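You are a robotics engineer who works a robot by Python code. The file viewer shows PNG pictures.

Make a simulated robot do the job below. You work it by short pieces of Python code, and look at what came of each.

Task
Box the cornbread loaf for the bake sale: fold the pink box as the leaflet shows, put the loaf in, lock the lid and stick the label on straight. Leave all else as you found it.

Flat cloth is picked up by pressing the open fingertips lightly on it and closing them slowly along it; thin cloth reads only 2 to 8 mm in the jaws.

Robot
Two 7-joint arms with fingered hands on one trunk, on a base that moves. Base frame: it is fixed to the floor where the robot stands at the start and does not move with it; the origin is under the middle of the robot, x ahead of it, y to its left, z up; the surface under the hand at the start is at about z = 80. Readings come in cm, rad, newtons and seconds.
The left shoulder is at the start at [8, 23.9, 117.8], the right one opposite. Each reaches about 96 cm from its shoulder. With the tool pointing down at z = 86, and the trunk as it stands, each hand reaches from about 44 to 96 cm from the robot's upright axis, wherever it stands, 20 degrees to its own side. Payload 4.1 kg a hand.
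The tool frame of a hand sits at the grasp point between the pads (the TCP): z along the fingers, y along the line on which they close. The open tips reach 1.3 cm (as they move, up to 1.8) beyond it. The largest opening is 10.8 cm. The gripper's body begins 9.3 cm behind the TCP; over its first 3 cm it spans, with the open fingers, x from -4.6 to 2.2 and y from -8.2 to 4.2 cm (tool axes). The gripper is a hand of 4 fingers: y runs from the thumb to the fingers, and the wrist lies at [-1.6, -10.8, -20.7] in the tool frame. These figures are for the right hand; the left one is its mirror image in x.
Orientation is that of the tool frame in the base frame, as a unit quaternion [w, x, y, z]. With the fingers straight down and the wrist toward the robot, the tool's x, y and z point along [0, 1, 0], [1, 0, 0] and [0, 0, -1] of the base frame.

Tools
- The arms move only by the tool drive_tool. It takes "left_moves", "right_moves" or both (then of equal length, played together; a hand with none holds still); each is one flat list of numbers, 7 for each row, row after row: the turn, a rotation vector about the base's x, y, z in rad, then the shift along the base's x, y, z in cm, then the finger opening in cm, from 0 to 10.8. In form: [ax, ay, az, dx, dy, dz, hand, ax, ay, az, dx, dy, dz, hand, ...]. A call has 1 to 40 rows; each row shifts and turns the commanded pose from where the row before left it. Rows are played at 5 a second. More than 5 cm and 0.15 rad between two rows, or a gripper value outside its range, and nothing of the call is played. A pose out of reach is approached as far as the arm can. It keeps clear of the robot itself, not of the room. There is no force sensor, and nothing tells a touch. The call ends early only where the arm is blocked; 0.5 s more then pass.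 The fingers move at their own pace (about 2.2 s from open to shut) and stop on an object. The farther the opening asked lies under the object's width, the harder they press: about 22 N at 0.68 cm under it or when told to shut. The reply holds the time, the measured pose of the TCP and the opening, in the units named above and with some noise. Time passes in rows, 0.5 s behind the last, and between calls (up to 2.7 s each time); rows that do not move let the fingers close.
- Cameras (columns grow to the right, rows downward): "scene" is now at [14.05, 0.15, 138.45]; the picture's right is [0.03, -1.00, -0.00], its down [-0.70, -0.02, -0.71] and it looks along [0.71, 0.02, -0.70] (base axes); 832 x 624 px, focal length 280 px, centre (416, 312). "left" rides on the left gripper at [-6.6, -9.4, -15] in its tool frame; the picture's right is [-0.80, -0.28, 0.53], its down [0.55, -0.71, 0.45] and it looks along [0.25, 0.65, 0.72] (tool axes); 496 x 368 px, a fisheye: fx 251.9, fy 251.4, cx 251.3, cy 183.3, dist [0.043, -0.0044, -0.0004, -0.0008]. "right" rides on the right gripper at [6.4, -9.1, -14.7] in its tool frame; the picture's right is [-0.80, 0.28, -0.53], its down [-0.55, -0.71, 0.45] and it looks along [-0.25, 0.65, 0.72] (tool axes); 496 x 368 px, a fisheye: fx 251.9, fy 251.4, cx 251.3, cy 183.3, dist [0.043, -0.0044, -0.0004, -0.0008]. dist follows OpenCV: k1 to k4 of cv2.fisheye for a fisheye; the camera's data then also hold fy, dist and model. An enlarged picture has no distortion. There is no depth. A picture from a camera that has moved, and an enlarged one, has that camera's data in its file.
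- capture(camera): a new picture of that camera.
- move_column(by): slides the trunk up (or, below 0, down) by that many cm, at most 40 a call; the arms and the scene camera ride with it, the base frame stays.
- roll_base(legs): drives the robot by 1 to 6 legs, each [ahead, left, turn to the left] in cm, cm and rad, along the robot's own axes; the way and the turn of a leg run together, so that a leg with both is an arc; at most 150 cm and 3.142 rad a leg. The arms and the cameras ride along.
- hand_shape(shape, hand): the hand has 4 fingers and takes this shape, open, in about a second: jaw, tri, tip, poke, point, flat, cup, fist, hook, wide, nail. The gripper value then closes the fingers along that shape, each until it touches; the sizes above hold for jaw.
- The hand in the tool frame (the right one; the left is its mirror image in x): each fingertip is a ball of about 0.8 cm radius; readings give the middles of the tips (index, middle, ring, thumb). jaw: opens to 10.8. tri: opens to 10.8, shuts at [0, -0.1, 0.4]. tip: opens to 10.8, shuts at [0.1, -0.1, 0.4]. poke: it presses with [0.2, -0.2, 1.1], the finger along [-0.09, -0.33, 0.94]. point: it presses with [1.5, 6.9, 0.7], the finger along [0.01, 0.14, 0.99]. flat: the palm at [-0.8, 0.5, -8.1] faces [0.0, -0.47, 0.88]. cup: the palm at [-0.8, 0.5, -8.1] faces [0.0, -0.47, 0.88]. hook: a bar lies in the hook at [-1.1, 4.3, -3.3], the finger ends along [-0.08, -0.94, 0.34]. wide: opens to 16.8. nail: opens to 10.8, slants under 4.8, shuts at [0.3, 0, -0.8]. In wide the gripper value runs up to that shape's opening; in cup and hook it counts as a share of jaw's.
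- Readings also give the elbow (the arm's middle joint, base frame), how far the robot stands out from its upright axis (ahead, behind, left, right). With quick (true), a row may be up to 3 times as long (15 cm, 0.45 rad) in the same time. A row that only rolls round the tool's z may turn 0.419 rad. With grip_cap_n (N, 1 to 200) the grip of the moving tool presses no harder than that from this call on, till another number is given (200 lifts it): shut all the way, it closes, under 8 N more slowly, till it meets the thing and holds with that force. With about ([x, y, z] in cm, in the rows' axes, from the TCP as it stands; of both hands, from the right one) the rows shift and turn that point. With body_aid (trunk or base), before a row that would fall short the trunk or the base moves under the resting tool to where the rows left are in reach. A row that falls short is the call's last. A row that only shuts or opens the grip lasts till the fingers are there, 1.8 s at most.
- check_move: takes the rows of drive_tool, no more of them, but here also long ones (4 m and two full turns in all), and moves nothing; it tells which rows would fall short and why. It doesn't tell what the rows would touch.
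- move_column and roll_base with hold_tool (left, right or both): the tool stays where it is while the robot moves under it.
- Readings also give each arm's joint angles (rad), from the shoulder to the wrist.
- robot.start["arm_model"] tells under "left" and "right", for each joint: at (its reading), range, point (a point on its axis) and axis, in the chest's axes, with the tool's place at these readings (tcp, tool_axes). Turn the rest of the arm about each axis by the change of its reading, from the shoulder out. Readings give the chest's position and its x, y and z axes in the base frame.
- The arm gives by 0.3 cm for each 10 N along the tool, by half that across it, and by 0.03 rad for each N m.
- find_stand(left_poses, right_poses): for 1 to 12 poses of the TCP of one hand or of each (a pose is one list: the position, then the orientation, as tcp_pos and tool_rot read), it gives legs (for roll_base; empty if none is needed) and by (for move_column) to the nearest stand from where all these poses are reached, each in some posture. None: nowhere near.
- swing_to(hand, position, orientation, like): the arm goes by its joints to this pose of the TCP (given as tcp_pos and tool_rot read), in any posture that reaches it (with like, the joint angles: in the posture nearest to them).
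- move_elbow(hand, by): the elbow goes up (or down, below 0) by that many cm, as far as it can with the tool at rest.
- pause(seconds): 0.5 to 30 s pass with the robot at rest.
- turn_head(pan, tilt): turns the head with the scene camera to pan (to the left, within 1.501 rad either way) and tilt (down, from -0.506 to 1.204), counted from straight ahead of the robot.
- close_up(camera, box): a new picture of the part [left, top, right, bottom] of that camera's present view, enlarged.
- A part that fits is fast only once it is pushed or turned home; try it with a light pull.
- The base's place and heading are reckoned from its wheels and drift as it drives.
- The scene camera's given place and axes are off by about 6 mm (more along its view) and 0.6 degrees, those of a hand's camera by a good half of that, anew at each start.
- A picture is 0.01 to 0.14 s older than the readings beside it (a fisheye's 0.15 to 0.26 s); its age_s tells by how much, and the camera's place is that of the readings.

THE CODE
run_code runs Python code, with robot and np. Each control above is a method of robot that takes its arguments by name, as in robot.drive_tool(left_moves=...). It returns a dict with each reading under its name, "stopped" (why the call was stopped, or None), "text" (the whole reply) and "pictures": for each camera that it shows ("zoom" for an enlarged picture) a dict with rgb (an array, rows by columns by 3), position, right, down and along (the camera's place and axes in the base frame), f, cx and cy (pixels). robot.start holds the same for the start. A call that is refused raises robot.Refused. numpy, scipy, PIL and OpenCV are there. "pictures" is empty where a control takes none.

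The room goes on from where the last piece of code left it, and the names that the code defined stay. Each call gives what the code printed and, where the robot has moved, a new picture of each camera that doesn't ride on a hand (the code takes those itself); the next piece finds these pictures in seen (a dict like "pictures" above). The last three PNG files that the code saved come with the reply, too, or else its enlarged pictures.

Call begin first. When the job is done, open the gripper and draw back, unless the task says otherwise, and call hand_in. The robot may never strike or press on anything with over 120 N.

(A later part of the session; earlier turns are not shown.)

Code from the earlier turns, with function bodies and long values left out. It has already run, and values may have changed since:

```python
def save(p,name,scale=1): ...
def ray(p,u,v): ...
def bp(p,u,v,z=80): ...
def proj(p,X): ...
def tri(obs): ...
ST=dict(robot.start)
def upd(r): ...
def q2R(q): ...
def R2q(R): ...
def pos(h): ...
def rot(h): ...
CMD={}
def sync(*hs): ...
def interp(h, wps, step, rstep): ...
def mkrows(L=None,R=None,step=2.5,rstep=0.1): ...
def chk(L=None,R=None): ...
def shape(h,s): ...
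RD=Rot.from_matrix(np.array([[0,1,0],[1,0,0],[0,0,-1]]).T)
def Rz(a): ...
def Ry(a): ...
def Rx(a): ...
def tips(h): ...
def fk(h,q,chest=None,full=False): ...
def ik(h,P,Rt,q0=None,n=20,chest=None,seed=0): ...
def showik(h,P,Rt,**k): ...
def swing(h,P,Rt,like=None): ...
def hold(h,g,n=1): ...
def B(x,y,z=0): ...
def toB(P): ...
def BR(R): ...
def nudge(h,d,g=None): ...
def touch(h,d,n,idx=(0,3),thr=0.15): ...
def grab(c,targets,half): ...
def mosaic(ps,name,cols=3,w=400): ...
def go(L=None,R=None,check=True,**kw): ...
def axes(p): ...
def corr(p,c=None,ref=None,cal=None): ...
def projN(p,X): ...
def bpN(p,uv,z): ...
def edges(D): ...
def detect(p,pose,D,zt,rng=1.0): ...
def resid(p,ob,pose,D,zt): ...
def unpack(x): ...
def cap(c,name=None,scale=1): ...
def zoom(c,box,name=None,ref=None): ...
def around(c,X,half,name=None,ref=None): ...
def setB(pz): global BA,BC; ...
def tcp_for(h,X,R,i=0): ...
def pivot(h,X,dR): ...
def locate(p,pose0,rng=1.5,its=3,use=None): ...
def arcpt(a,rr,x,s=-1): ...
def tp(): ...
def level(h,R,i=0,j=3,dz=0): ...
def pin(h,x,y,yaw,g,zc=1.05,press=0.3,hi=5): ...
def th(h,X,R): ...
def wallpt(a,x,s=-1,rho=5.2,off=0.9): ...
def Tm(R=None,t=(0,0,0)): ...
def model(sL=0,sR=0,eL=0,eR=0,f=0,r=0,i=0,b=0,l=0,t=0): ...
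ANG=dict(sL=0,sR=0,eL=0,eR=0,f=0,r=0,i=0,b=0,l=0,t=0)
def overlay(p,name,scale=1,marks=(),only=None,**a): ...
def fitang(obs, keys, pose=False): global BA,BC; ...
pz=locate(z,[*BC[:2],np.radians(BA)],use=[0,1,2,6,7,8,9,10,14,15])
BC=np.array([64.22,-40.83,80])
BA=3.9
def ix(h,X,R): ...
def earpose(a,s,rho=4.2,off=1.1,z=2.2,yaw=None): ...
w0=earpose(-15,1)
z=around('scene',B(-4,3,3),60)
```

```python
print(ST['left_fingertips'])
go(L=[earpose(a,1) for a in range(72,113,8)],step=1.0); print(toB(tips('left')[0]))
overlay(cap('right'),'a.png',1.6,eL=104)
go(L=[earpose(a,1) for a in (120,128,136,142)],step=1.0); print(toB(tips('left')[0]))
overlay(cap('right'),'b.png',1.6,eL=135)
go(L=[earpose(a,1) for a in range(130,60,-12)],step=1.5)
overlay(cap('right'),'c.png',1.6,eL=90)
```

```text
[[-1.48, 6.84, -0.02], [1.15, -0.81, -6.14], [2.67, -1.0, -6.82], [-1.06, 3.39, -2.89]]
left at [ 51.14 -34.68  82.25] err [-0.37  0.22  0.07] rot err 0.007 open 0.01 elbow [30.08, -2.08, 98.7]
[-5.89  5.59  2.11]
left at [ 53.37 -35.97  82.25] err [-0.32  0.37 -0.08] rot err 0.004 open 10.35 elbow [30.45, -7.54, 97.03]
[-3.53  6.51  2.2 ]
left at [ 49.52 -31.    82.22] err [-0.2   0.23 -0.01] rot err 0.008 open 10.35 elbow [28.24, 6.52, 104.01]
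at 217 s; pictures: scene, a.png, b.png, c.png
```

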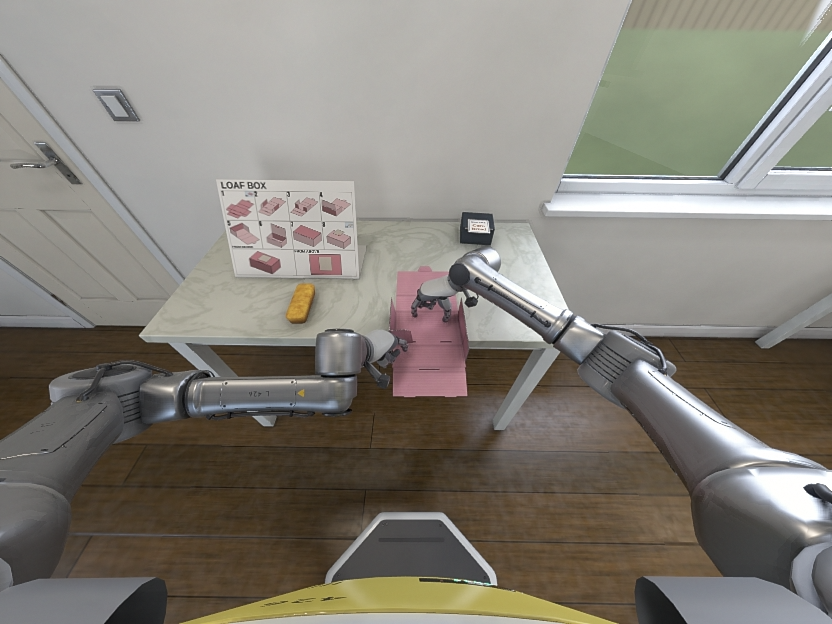

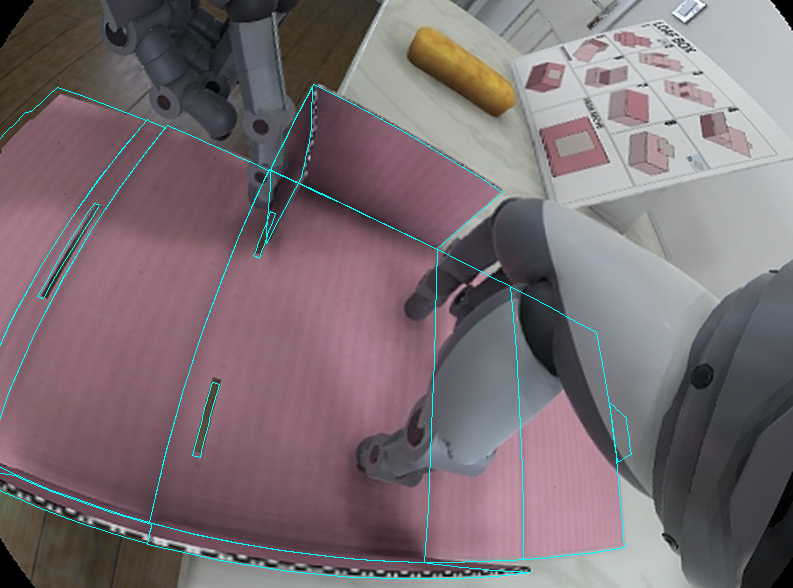

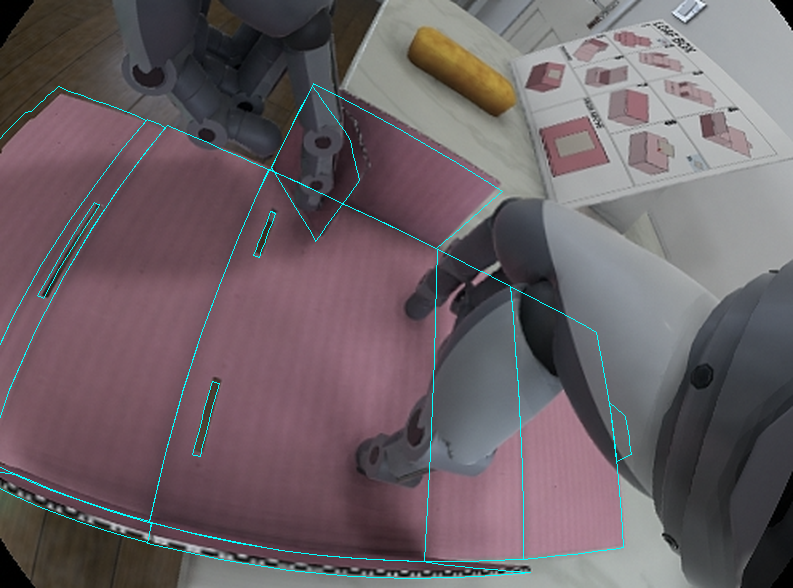

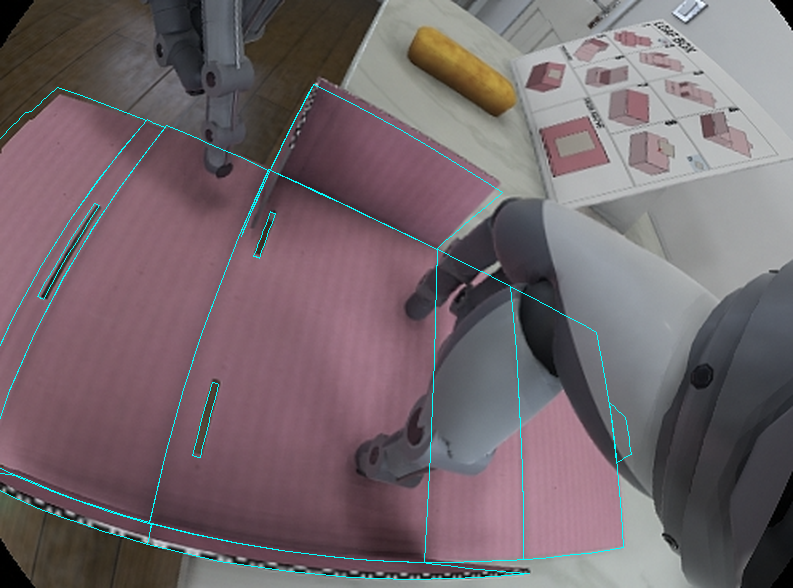

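```python
w=ix('left',B(-10,12,4),BR(Rz(-75)*RD)); w2=ix('left',B(-2,14,5),BR(Rz(-85)*RD))
go(L=[w,ix('left',B(-8,14,5),BR(Rz(-85)*RD)),w2])
z=around('scene',B(-2,3,3),50); overlay(z,'a.png',eL=95,sL=83)
```

```text
left at [ 61.43 -19.86  85.03] err [-0.24  0.12  0.  ] rot err 0.005 open 10.35 elbow [36.56, 7.82, 123.65]
at 221 s; pictures: scene, a.png
```

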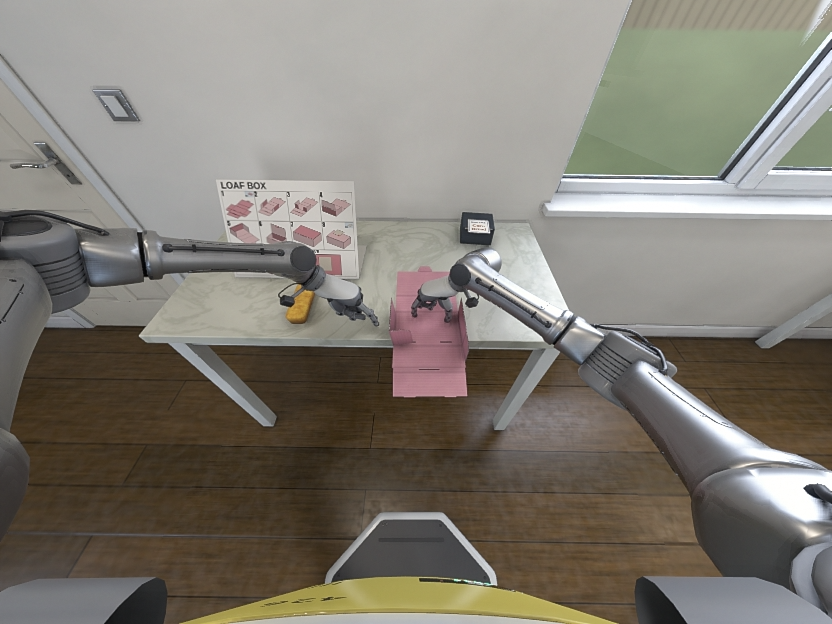

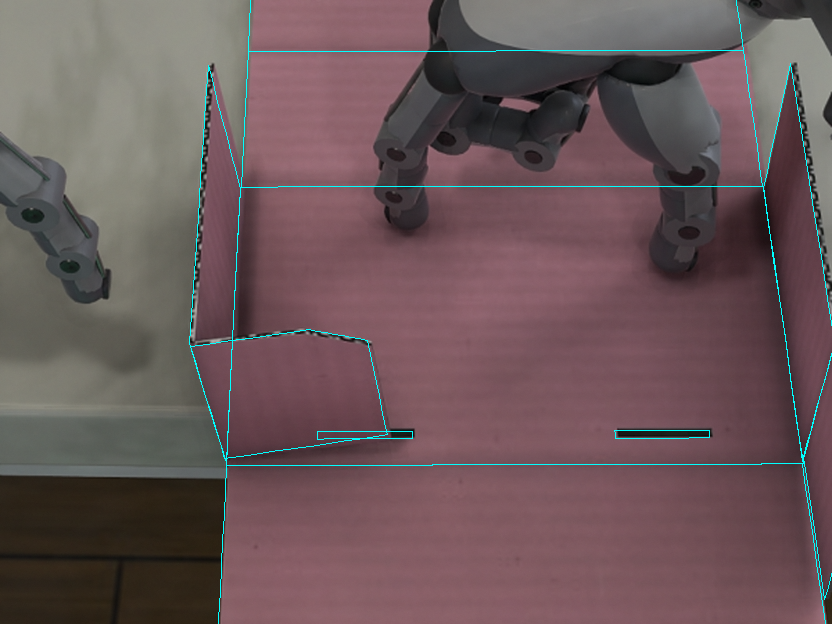

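```python
ANG.update(eL=95,sL=83)
Rw=BR(Rz(-88)*RD)
go(L=[ix('left',wallpt(a,-2,s=1,rho=5.0,off=1.1),Rw) for a in (75,82,88,93,97)],step=0.6); print(toB(tips('left')[0]))
z=around('scene',B(-2,3,3),50); overlay(z,'a.png',sL=94)
go(L=[ix('left',wallpt(70,-2,s=1,rho=5.0,off=1.1),Rw)],step=1)
z=around('scene',B(-2,3,3),50); overlay(z,'b.png',sL=90)
```

```text
left at [ 62.12 -23.73  85.2 ] err [-0.19  0.22 -0.03] rot err 0.007 open 10.35 elbow [38.29, 5.27, 123.57]
[-2.15 10.28  5.21]
left at [ 62.04 -21.53  84.43] err [-0.11  0.17 -0.02] rot err 0.009 open 10.35 elbow [37.77, 6.45, 122.82]
at 224 s; pictures: scene, a.png, b.png
```

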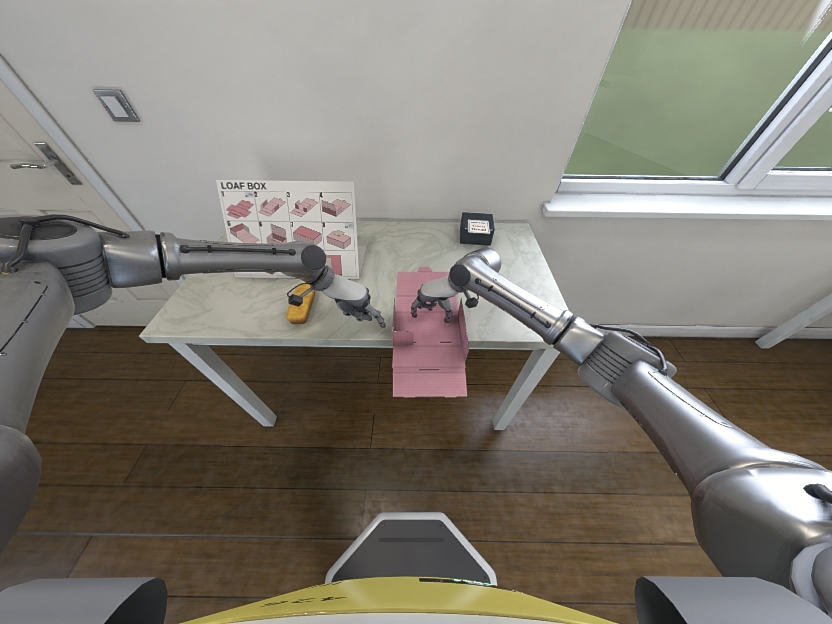

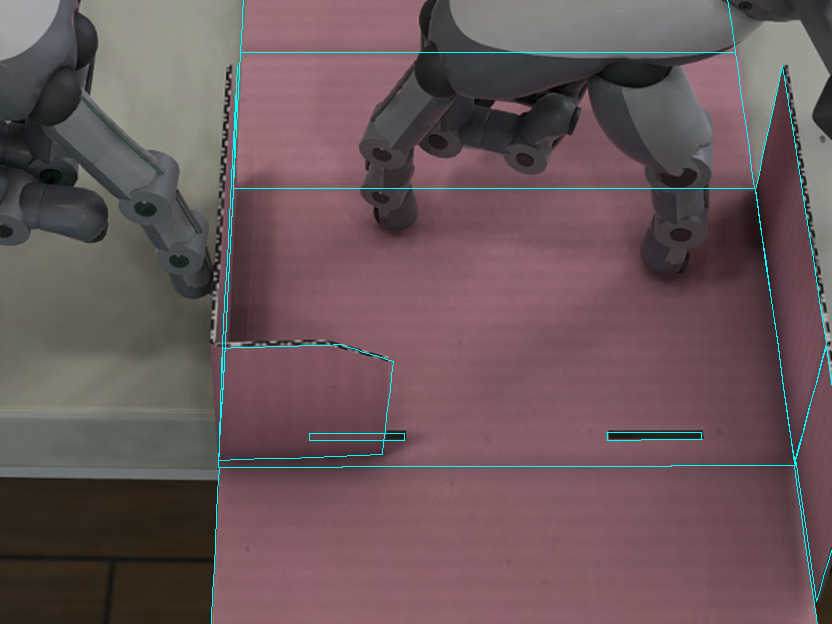

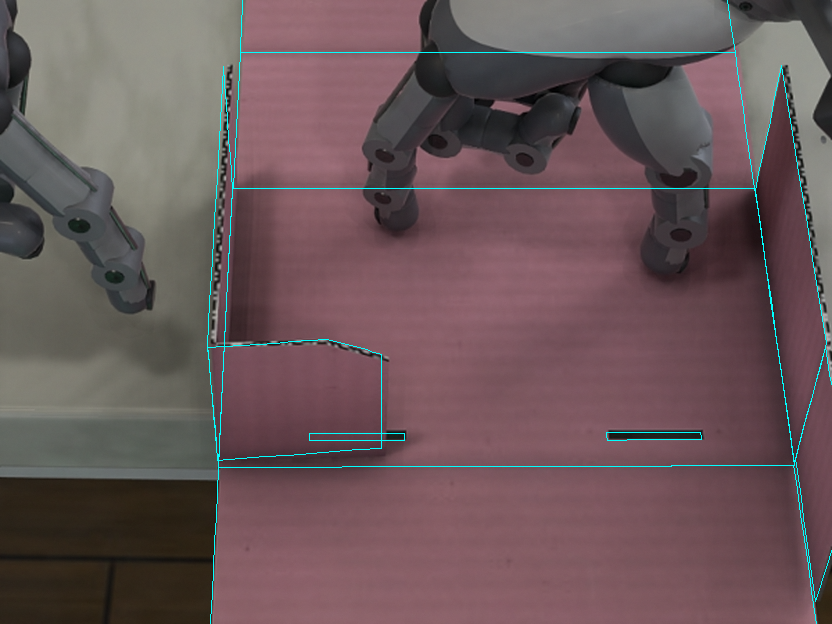

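```python
ANG.update(sL=91.5)
go(R=[(CMD['right'][0]+[0,0,10],None),(B(-3,-24,14),BR(Rz(70)*RD))],L=[(CMD['left'][0]+Rz(BA).apply([0,2,8]),None),(B(-2,22,14),BR(Rz(-75)*RD))])
shape('left','nail'); shape('right','point')
go(L=[(B(3.3,1.0,12),BR(Rz(-75)*RD),8.0)])
pin('left',3.3,1.0,-75,8.0,zc=1.03,press=0.4,hi=4)
w0=earpose(-15,-1); chk(R=[(w0[0]+[0,0,8],w0[1]),w0]+[earpose(a,-1) for a in range(0,136,15)])
go(R=[(w0[0]+[0,0,8],w0[1]),w0]); print(toB(tips('right')[0]))
go(R=[earpose(a,-1) for a in range(-8,72,8)],step=1.0); print(toB(tips('right')[0]))
z=around('scene',B(-4,0,3),60); overlay(z,'a.png',eR=60); overlay(cap('left'),'b.png',1.6,eR=60)
```

```text
left at [ 60.5  -18.84  93.93] err [-0.23  0.18 -0.07] rot err 0.003 open 10.35 elbow [34.23, 10.23, 131.83]
right at [ 62.87 -65.14  94.27] err [ 0.01 -0.16  0.27] rot err 0.003 open 8.02 elbow [30.4, -91.48, 110.6]
left nail 10.59 [[-0.15, 6.06, 0.27], [1.02, -0.47, -5.18], [2.68, -0.82, -6.03], [0.72, -5.71, 0.37]]
right point 0.01 [[1.49, 6.73, 0.03], [-1.17, -0.82, -5.88], [-2.75, -1.1, -6.12], [1.11, 3.63, -2.79]]
left at [ 67.25 -39.57  91.99] err [-0.19  0.04 -0.01] rot err 0.003 open 8.54 elbow [43.95, -6.64, 128.77]
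left pinned [ 4.17 -3.35  0.97] [2.22 6.1  1.08] lag 0.38
every row is in reach
right fingertips at the last pose, as now bent (base frame): [[60.9, -47.0, 82.3], [52.9, -48.0, 88.4], [52.4, -49.5, 89.0], [57.5, -46.7, 85.2]]
right at [ 55.4  -60.21  82.13] err [-0.03 -0.13 -0.1 ] rot err 0.008 open 10.37 elbow [25.66, -89.89, 104.59]
[ -9.78 -11.85   2.14]
right at [ 51.22 -52.85  82.22] err [-0.07  0.02 -0.01] rot err 0.004 open 10.37 elbow [18.52, -82.55, 94.96]
[-8.95 -6.28  2.17]
at 243 s; pictures: scene, a.png, b.png
```

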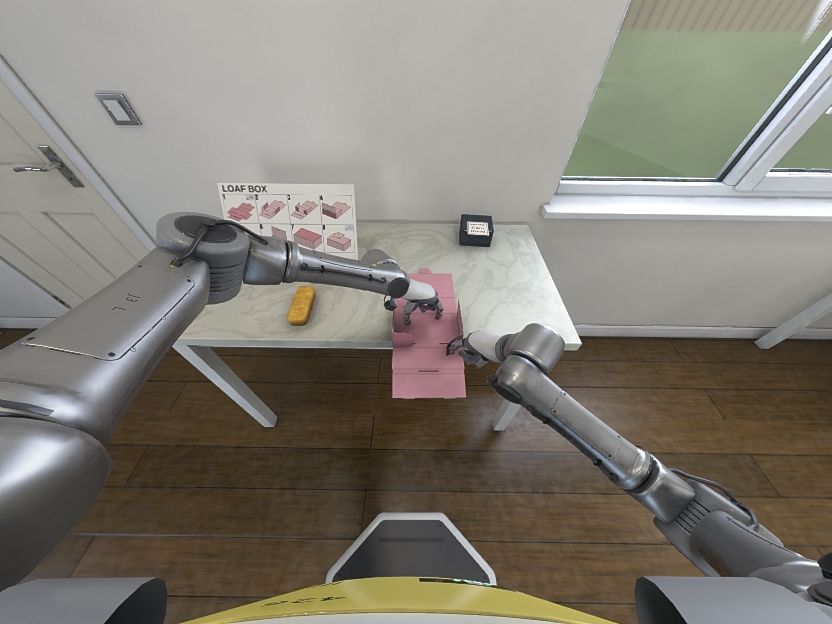

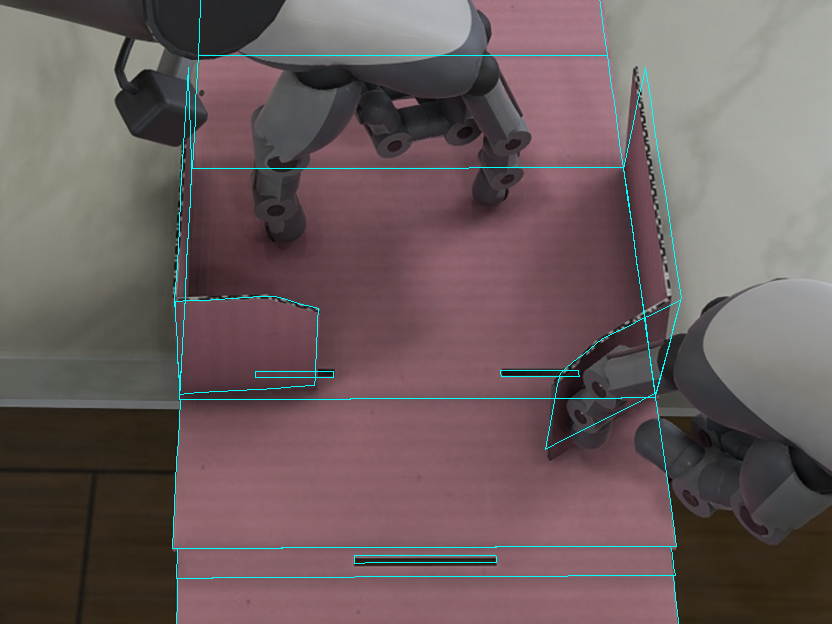

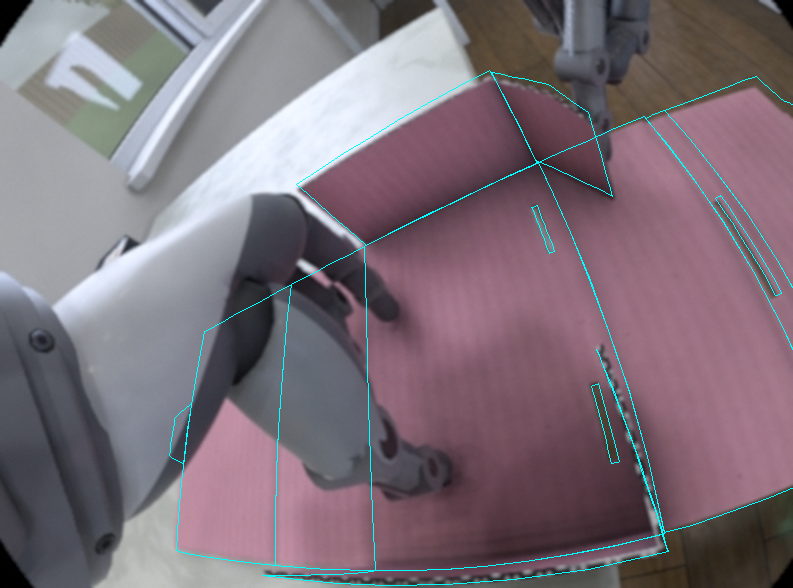

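```python
go(R=[earpose(a,-1) for a in list(range(72,137,8))+[140]],step=1.0); print(toB(tips('right')[0]))
overlay(cap('left'),'a.png',1.6,eR=135)
go(R=[earpose(a,-1) for a in range(130,60,-12)],step=1.5)
Rw=BR(Rz(85)*RD)
go(R=[ix('right',B(-10,-12,4),BR(Rz(75)*RD)),ix('right',B(-8,-14,5),Rw),ix('right',B(-2,-14,5),Rw)])
z=around('scene',B(-2,0,3),55); overlay(z,'b.png',eR=93,sR=83)
go(R=[ix('right',wallpt(a,-2,s=-1,rho=5.0,off=1.1),Rw) for a in (75,82,88,92,95)],step=0.6); print(toB(tips('right')[0]))
go(R=[ix('right',wallpt(65,-2,s=-1,rho=5.0,off=1.1),Rw)],step=1)
z=around('scene',B(-2,0,3),55); overlay(z,'c.png',eR=93,sR=91)
```

```text
right at [ 54.33 -46.78  82.21] err [ 0.01  0.06 -0.04] rot err 0.007 open 10.37 elbow [21.63, -67.84, 89.88]
[-3.36 -5.93  2.29]
right at [ 51.33 -52.57  82.12] err [ 0.08 -0.28 -0.02] rot err 0.004 open 10.37 elbow [20.19, -83.67, 95.37]
right at [ 64.55 -61.88  85.13] err [-0.03 -0.08  0.13] rot err 0.010 open 10.37 elbow [34.59, -87.01, 109.74]
right at [ 64.28 -58.05  85.18] err [-0.04 -0.01  0.  ] rot err 0.006 open 10.37 elbow [35.24, -85.42, 109.08]
[ -2.08 -10.24   5.2 ]
right at [ 64.43 -60.53  84.18] err [-0.06 -0.05  0.01] rot err 0.006 open 10.37 elbow [34.45, -86.25, 108.87]
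at 257 s; pictures: scene, a.png, b.png, c.png
```

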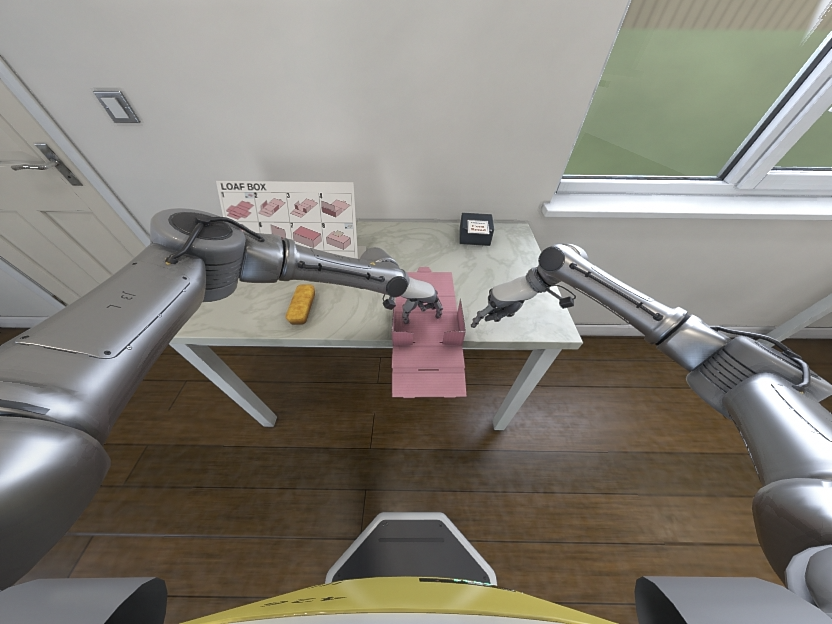

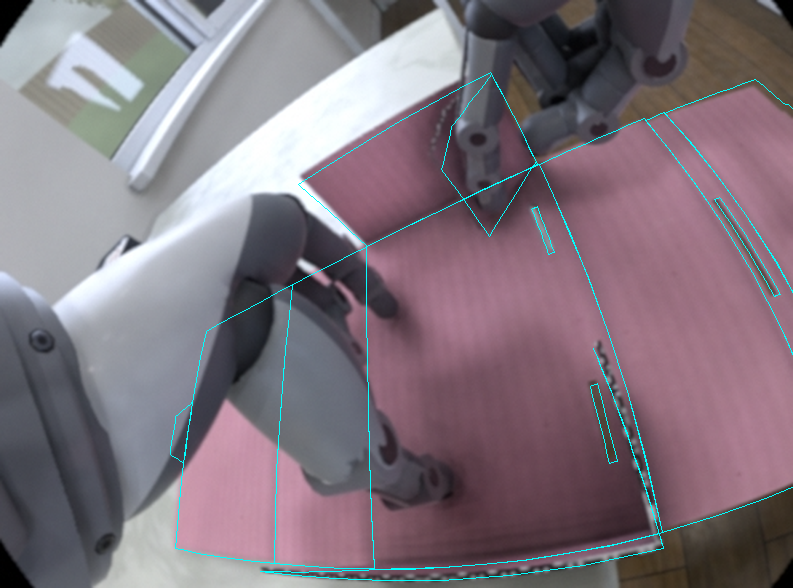

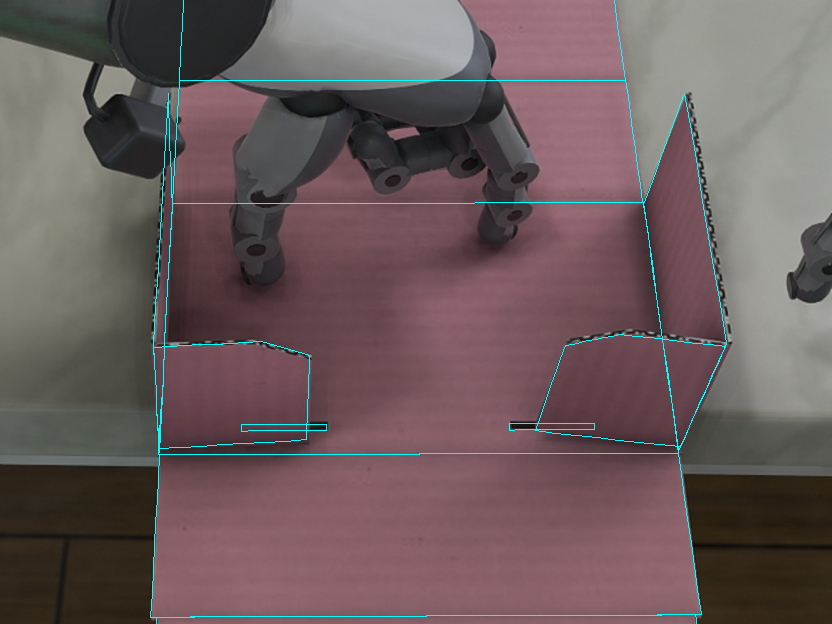

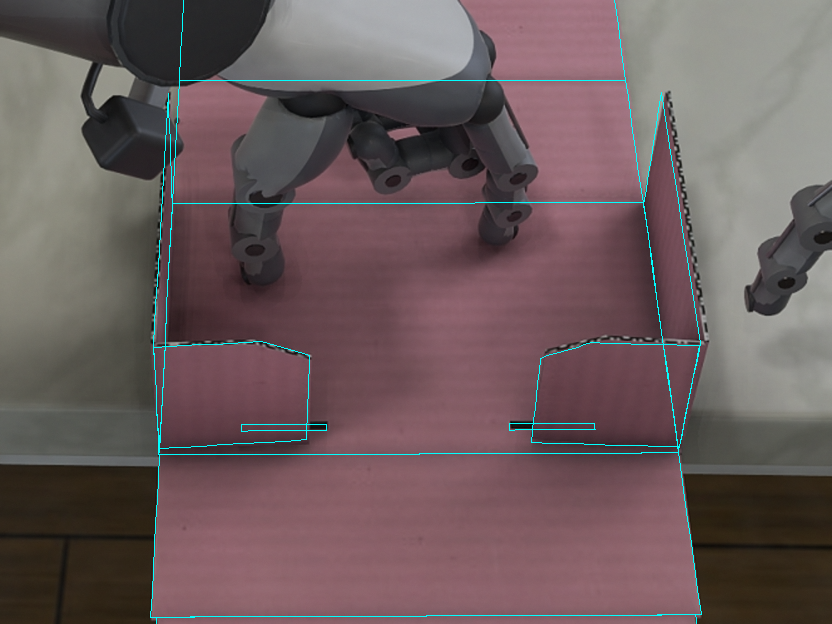

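```python
ANG.update(sR=89.5,eR=94)
RP=BR(Ry(15)*Rz(-90)*RD)
showik('left',B(3.9,0.8,1),RP,q0=ST['left_joint angles'])
go(L=[(CMD['left'][0]+[0,0,1.5],None)])
RP=level('left',RP); f=np.array(ST['left_fingertips']); m=RP.apply((f[0]+f[3])/2)
go(L=[(B(3.8,0.6,2.2)-m,RP),(B(3.8,0.6,1.65)-m,RP)])
e=pos('left')-CMD['left'][0]
go(L=[(CMD['left'][0]-[0,0,0.6+0.42+e[2]],None)],step=0.3); print(toB(tips('left')[0]),toB(tips('left')[3]))
def innerpt(f,r,i,d,off=0.9):
    a=np.radians([180-f,180-f-r,180-f-r-i]); p=np.array([-6.1,0.1])
    for L,t in zip((6.73,1.24,d),a): p=p+L*np.array([np.cos(t),np.sin(t)])
    return p+off*np.array([-np.sin(a[2]),np.cos(a[2])])
RS=BR(Rz(80)*Ry(-55)*RD); print(RS.apply([0,0,1]))
for P in (B(-17,-7.3,-2.8),B(-13,-7.3,7),B(-4,-7.3,11)): showik('right',tcp_for('right',P,RS),RS,q0=ST['right_joint angles'])
w=[ix('right',B(-10,-18,9),BR(Rz(80)*RD)),ix('right',B(-17,-14,6),RS),ix('right',B(-17,-13,-2.8),RS)]
chk(R=w+[ix('right',B(-17,-7.3,-2.8),RS),ix('right',B(-13,-7.3,7),RS),ix('right',B(-4,-7.3,11),RS)])
```

```text
none
left at [ 66.99 -39.45  82.45] err [-0.21  0.16 -0.07] rot err 0.005 open 7.97 elbow [43.77, -7.55, 121.03]
left at [ 67.98 -39.84  81.98] err [ 0.13  0.18 -0.05] rot err 0.006 open 7.98 elbow [43.21, -19.91, 115.21]
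left at [ 68.05 -40.07  81.32] err [ 0.2  -0.05  0.26] rot err 0.013 open 7.83 elbow [42.5, -22.07, 113.5]
[ 3.7  -4.25  0.88] [4.27 5.45 0.96]
[ 0.09  0.81 -0.57]
   [ 0.15  0.38 -0.07  1.22  2.03 -1.44 -1.79] margin 0.57 elbow [ 17.63 -76.78  90.63]
   [ 0.17  0.43 -0.04  1.48  2.03 -1.36 -1.51] margin 0.65 elbow [ 18.51 -78.62  91.64]
   [ 0.41  0.42 -0.02  1.25  2.   -1.4  -1.48] margin 0.61 elbow [ 27.23 -76.7   94.72]
every row is in reach
right fingertips at the last pose, as now bent (base frame): [[60.7, -48.4, 91.0], [62.2, -58.0, 88.3], [63.7, -58.8, 88.5], [60.6, -52.7, 90.0]]
at 260 s; pictures: scene
```

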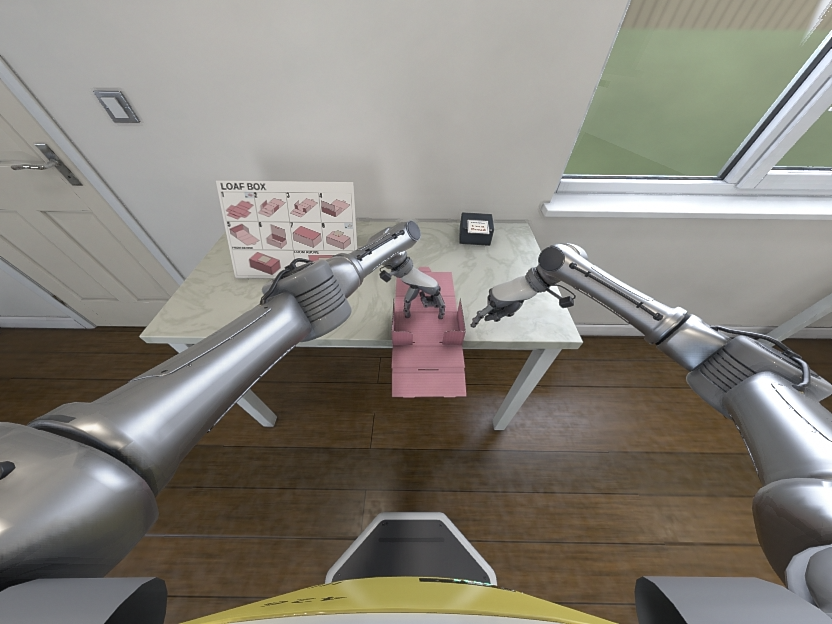

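```python
go(R=w); go(R=[ix('right',B(-17,-7.2,-2.8),RS)],step=1.5); print(toB(tips('right')[0]))
def fp(f,r,i,d,y=-7.2,off=0.9):
    x,z=innerpt(f,r,i,d,off); return B(x,y,z)
go(R=[ix('right',fp(*s,3.2,off=1.8),RS) for s in ((0,0,0),(15,4,2),(30,8,4),(45,12,6))],step=1.0)
z=around('scene',B(-6,0,3),70); overlay(z,'a.png',f=45,r=12,i=6); overlay(cap('right'),'b.png',1.6,f=45,r=12,i=6); overlay(cap('left'),'c.png',1.6,f=45,r=12,i=6)
```

```text
right at [ 49.29 -58.98  71.51] err [ 0.04  0.04 -0.09] rot err 0.007 open 10.37 elbow [20.28, -82.14, 94.15]
right at [ 48.91 -53.21  71.64] err [0.06 0.02 0.04] rot err 0.004 open 10.37 elbow [19.34, -80.52, 92.8]
[-16.95  -7.18  -2.76]
right at [ 51.23 -53.12  82.38] err [-0.03 -0.05  0.05] rot err 0.007 open 0.01 elbow [18.74, -85.58, 96.03]
at 269 s; pictures: scene, a.png, b.png, c.png
```

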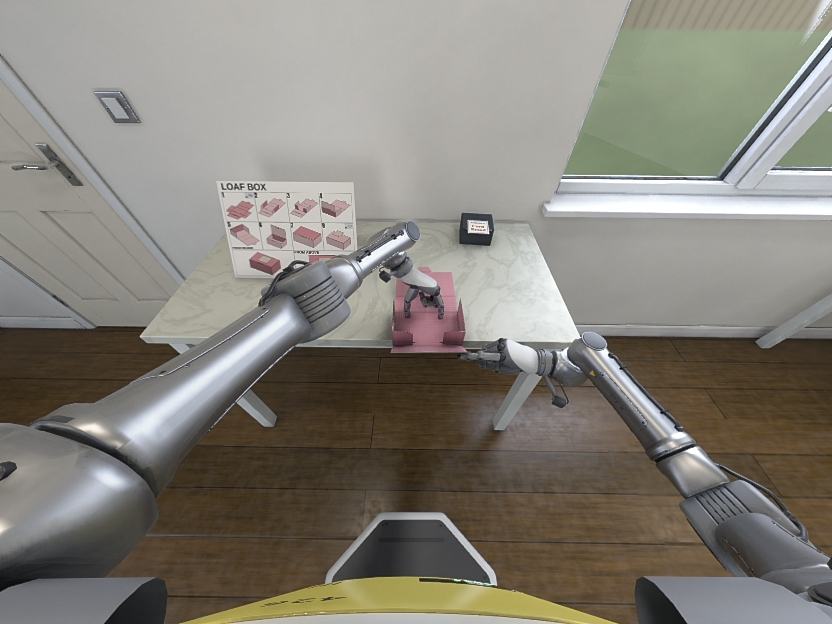

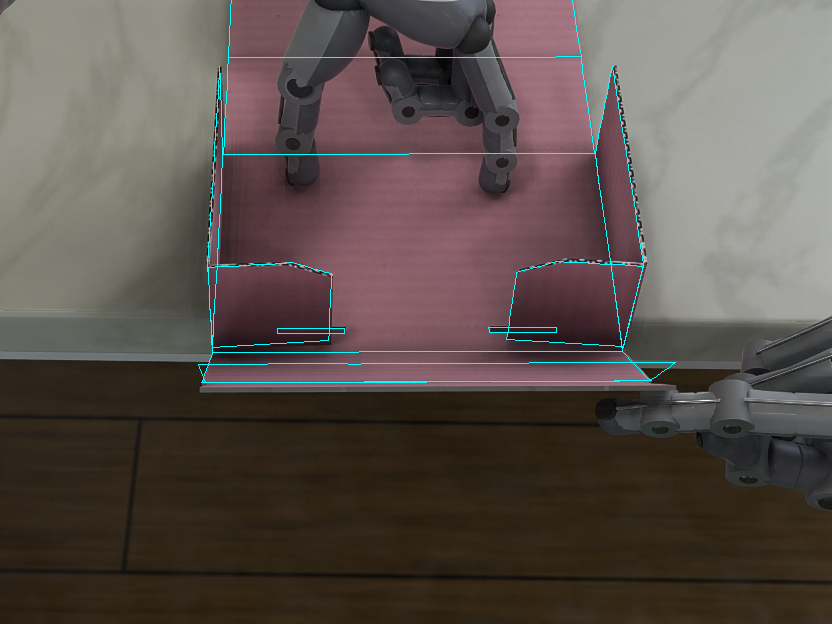

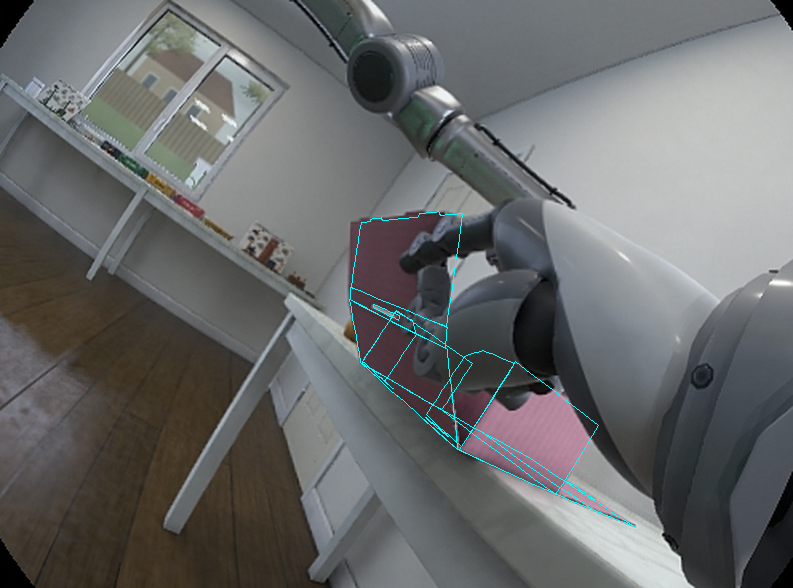

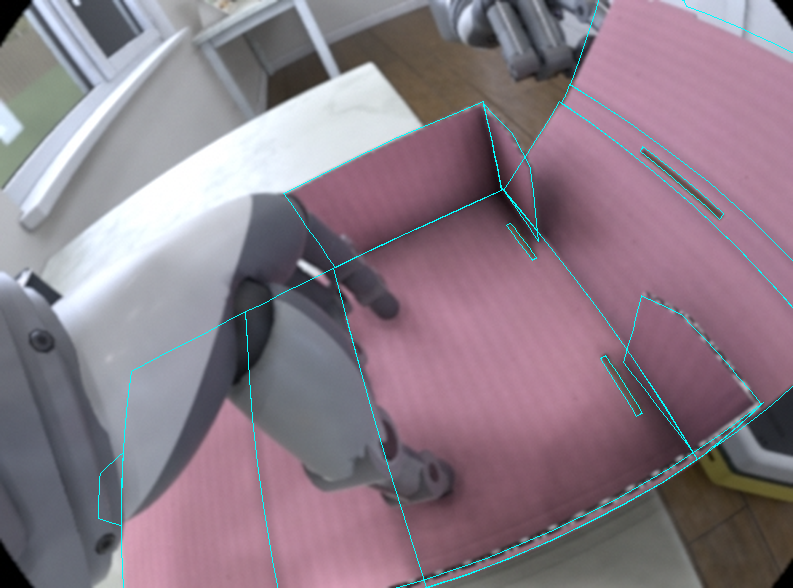

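```python
RS2=BR(Rz(80)*Ry(-48)*RD)
go(R=[ix('right',fp(*s,3.5,off=o),Rr) for s,o,Rr in (((60,12,6),1.5,RS),((75,15,8),1.2,RS2),((85,18,10),1.1,RS2),((90,22,12),1.0,RS2))],step=0.8)
z=around('scene',B(-4,0,5),60); overlay(z,'a.png',f=88,r=22,i=12); overlay(cap('right'),'b.png',1.6,f=88,r=22,i=12); overlay(cap('left'),'c.png',1.6,f=88,r=22,i=12)
```

```text
right at [ 61.2  -53.11  86.41] err [-0.05 -0.08  0.11] rot err 0.011 open 0.01 elbow [27.84, -84.18, 99.9]
at 273 s; pictures: scene, a.png, b.png, c.png
```

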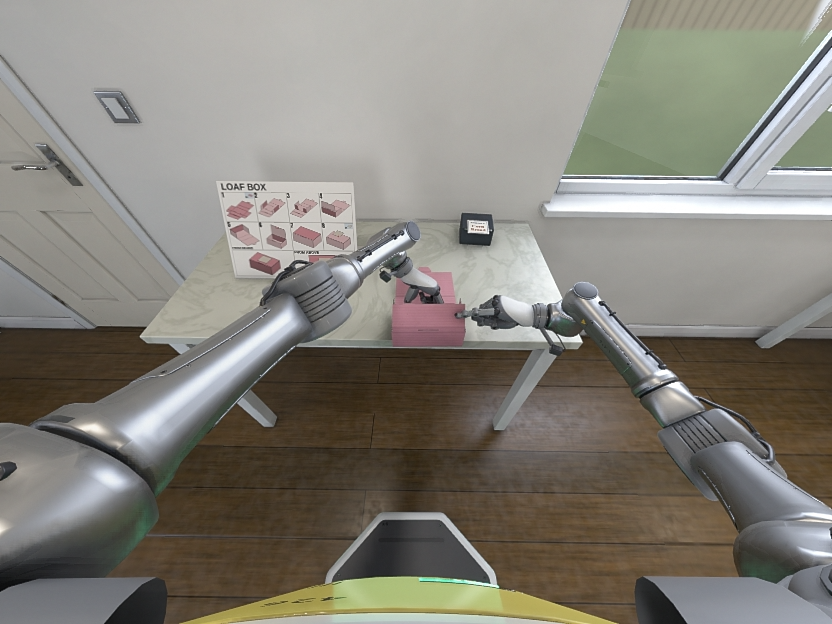

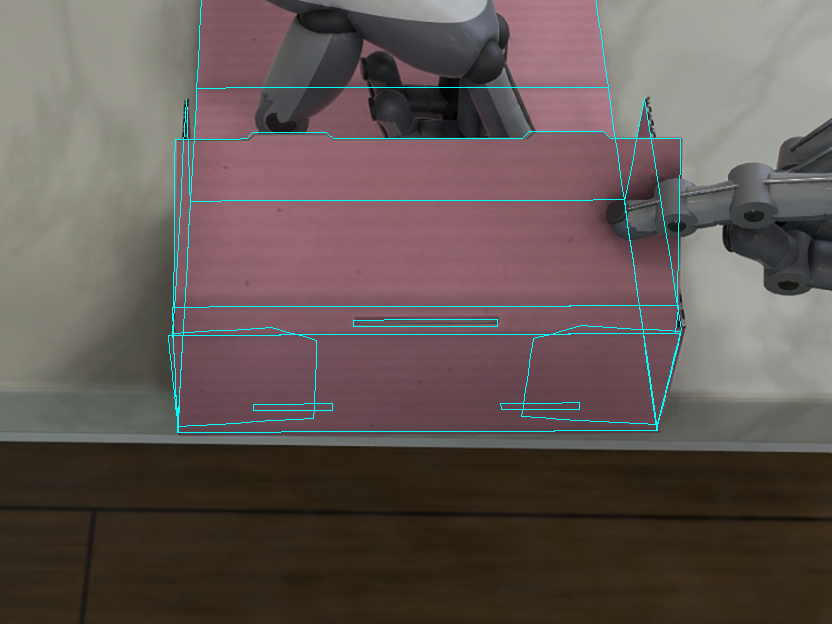

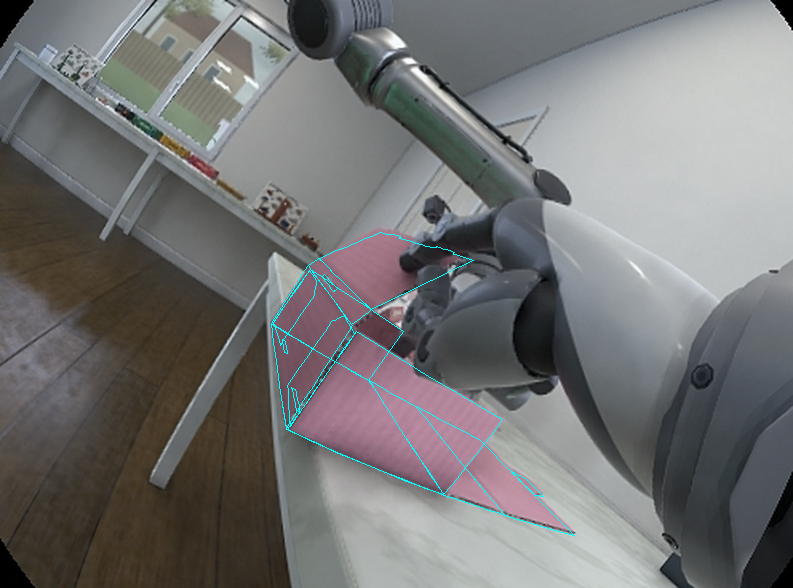

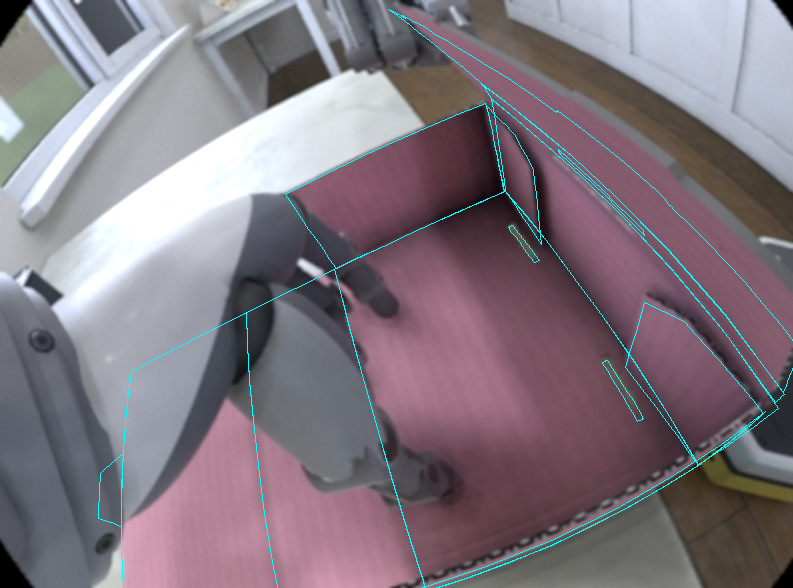

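```python
RS3=BR(Rz(75)*Ry(-30)*RD); RS25=BR(Rz(78)*Ry(-40)*RD)
go(R=[ix('right',fp(*s,d,off=0.95),Rr) for s,d,Rr in (((90,30,17),3.8,RS2),((90,38,23),4.0,RS25),((90,46,29),4.2,RS25),((90,53,35),4.3,RS3))],step=0.8)
z=around('scene',B(-3,0,5),55); overlay(z,'a.png',f=90,r=53,i=35); overlay(cap('right'),'b.png',1.6,f=90,r=53,i=35)
go(R=[ix('right',fp(*s,d,off=1.0),Rr) for s,d,Rr in (((90,40,25),4.0,RS25),((85,32,20),4.0,RS25),((70,28,18),3.8,RS2),((55,25,15),3.8,RS2),((42,22,12),3.8,RS2))],step=1.2)
z=around('scene',B(-6,0,5),55); overlay(z,'c.png',f=55,r=25,i=15)
```

```text
right at [ 64.26 -54.12  85.53] err [0.   0.01 0.2 ] rot err 0.002 open 10.37 elbow [30.27, -86.58, 104.05]
right at [ 52.01 -53.58  84.11] err [-0.06  0.    0.06] rot err 0.003 open 0.0 elbow [19.82, -88.08, 98.2]
at 278 s; pictures: scene, a.png, b.png, c.png
```

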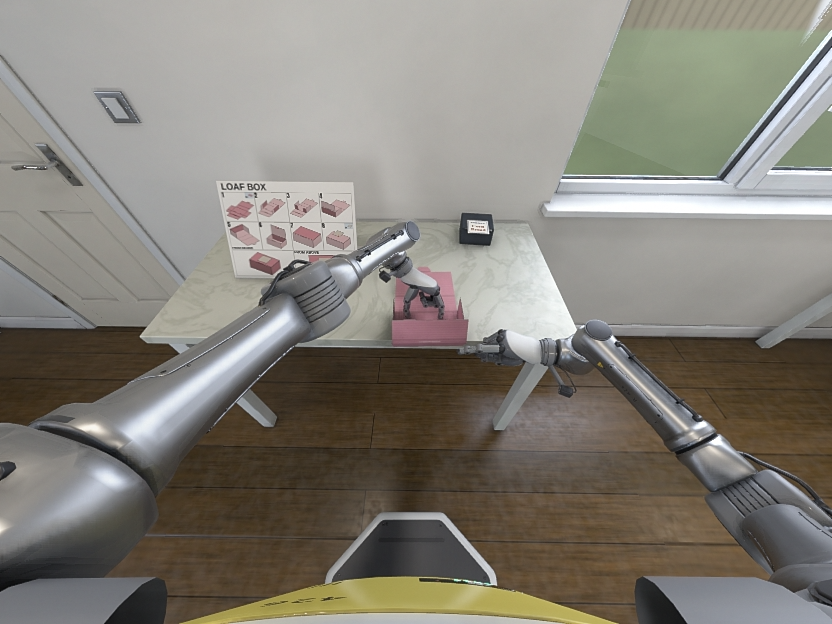

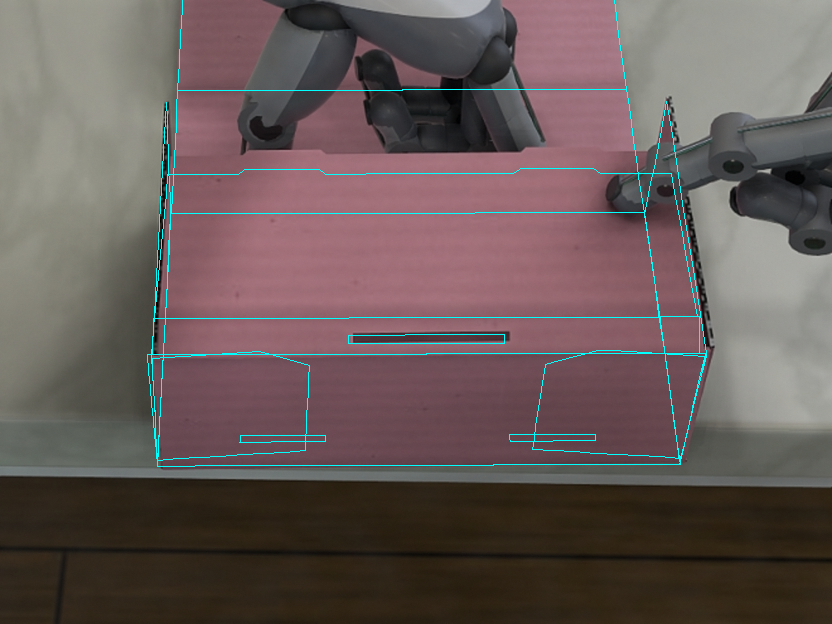

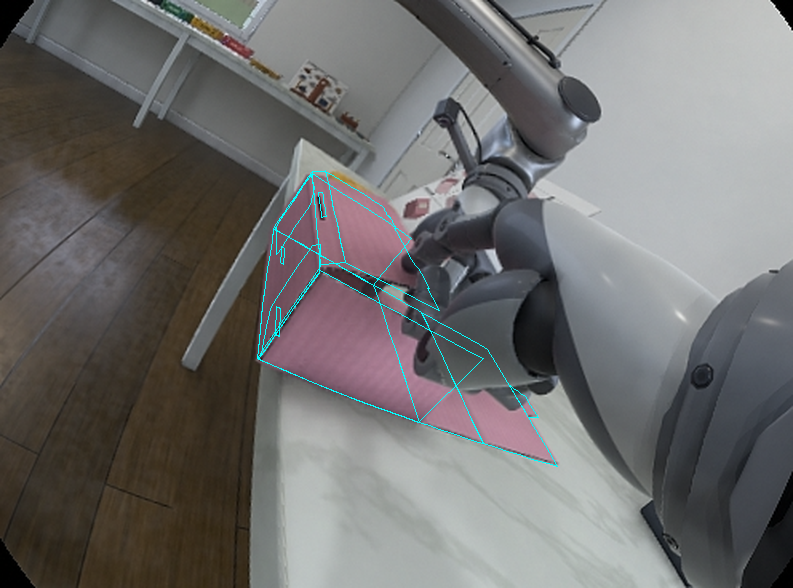

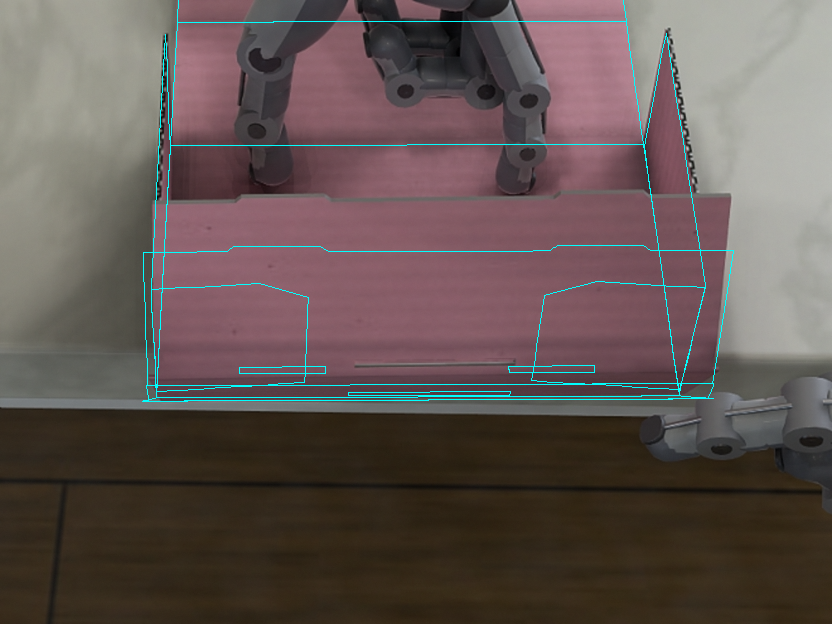

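```python
ANG.update(f=63,r=24,i=14)
fitang([(z,'inner',1,731,196),(z,'inner',10,153,202),(z,'rslot',0,514,365),(z,'rslot',3,355,367),(z,'sideR',2,668,30),(z,'sideL',2,164,34),(z,'floor',3,645,144)],['f','r','i'],pose=False)
go(R=[ix('right',B(-20,-14,11),BR(Rz(50)*Ry(-25)*RD))])
shape('right','jaw')
JT={}
for g in (8,6,4.5,3,1.5):
    hold('right',g,3); JT[g]=np.array(ST['right_fingertips']); print(g,ST['right_opening'],ST['right_fingertips'])
hold('right',6.5,3)
def jawpose(F,T,y=0):
    # finger centre F (x,z), thumb centre T (x,z) in the box frame
    d=np.array(F)-np.array(T); sep=np.hypot(*d); tilt=np.degrees(np.arctan2(d[1],d[0]))
    R=BR(Ry(-(tilt+np.degrees(0.13/sep)))*RD); m=(np.array(F)+T)/2
    return (B(m[0],y,m[1])-R.apply([0,0,0.33]),R,sep-1.62)
for F,T in (((-11.5,11),(-18.5,7)),((-0.4,7.75),(-7,4)),((-3.96,2.4),(-7,2.4))):
    w=jawpose(F,T); print(w[2]); showik('right',w[0],w[1],q0=[0.5,0.8,-0.8,2,0.6,-1.0,1.0])
```

```text
{'f': 63.3, 'r': 17.8, 'i': 22.2} [ 64.22 -40.83  80.  ] 3.9 res [-4.  2. -8. -2. -5.  1. -6. -1. -2.  3.  2.  0. -1.  0.]
right at [ 42.7  -62.    88.25] err [-0.14 -0.06  0.08] rot err 0.007 open 0.0 elbow [5.86, -98.07, 108.66]
right jaw 10.11 [[0.83, 5.72, 0.48], [-1.06, 5.22, 0.54], [-2.91, 5.42, 0.15], [-0.67, -5.55, 0.36]]
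8 7.97 [[0.88, 4.81, 0.54], [-1.0, 4.71, 0.4], [-2.88, 4.91, -0.04], [-0.49, -4.68, 0.35]]
6 5.98 [[0.92, 3.69, 0.49], [-1.06, 3.83, 0.4], [-2.77, 3.94, 0.03], [-0.48, -3.76, 0.3]]
4.5 4.62 [[0.89, 3.02, 0.39], [-1.03, 3.07, 0.42], [-2.75, 3.06, 0.03], [-0.28, -3.03, 0.25]]
3 2.86 [[0.91, 2.24, 0.53], [-1.09, 2.31, 0.44], [-2.72, 2.34, 0.02], [-0.1, -2.37, 0.28]]
1.5 1.49 [[0.77, 1.5, 0.35], [-0.96, 1.42, 0.38], [-2.74, 1.55, 0.01], [-0.06, -1.64, 0.39]]
6.442257748298549
   [ 0.04  0.21 -0.93  2.09 -0.8  -1.23  0.98] margin 0.43 elbow [ 11.04 -69.    87.68]
5.970948557327997
   [ 0.31  0.28 -0.91  1.79 -0.63 -1.14  1.18] margin 0.68 elbow [ 21.84 -70.51  90.47]
1.42
   [ 0.78  0.55 -1.3   1.87  0.2  -1.42  1.5 ] margin 0.59 elbow [ 36.94 -75.95 103.05]
at 291 s; pictures: scene
```

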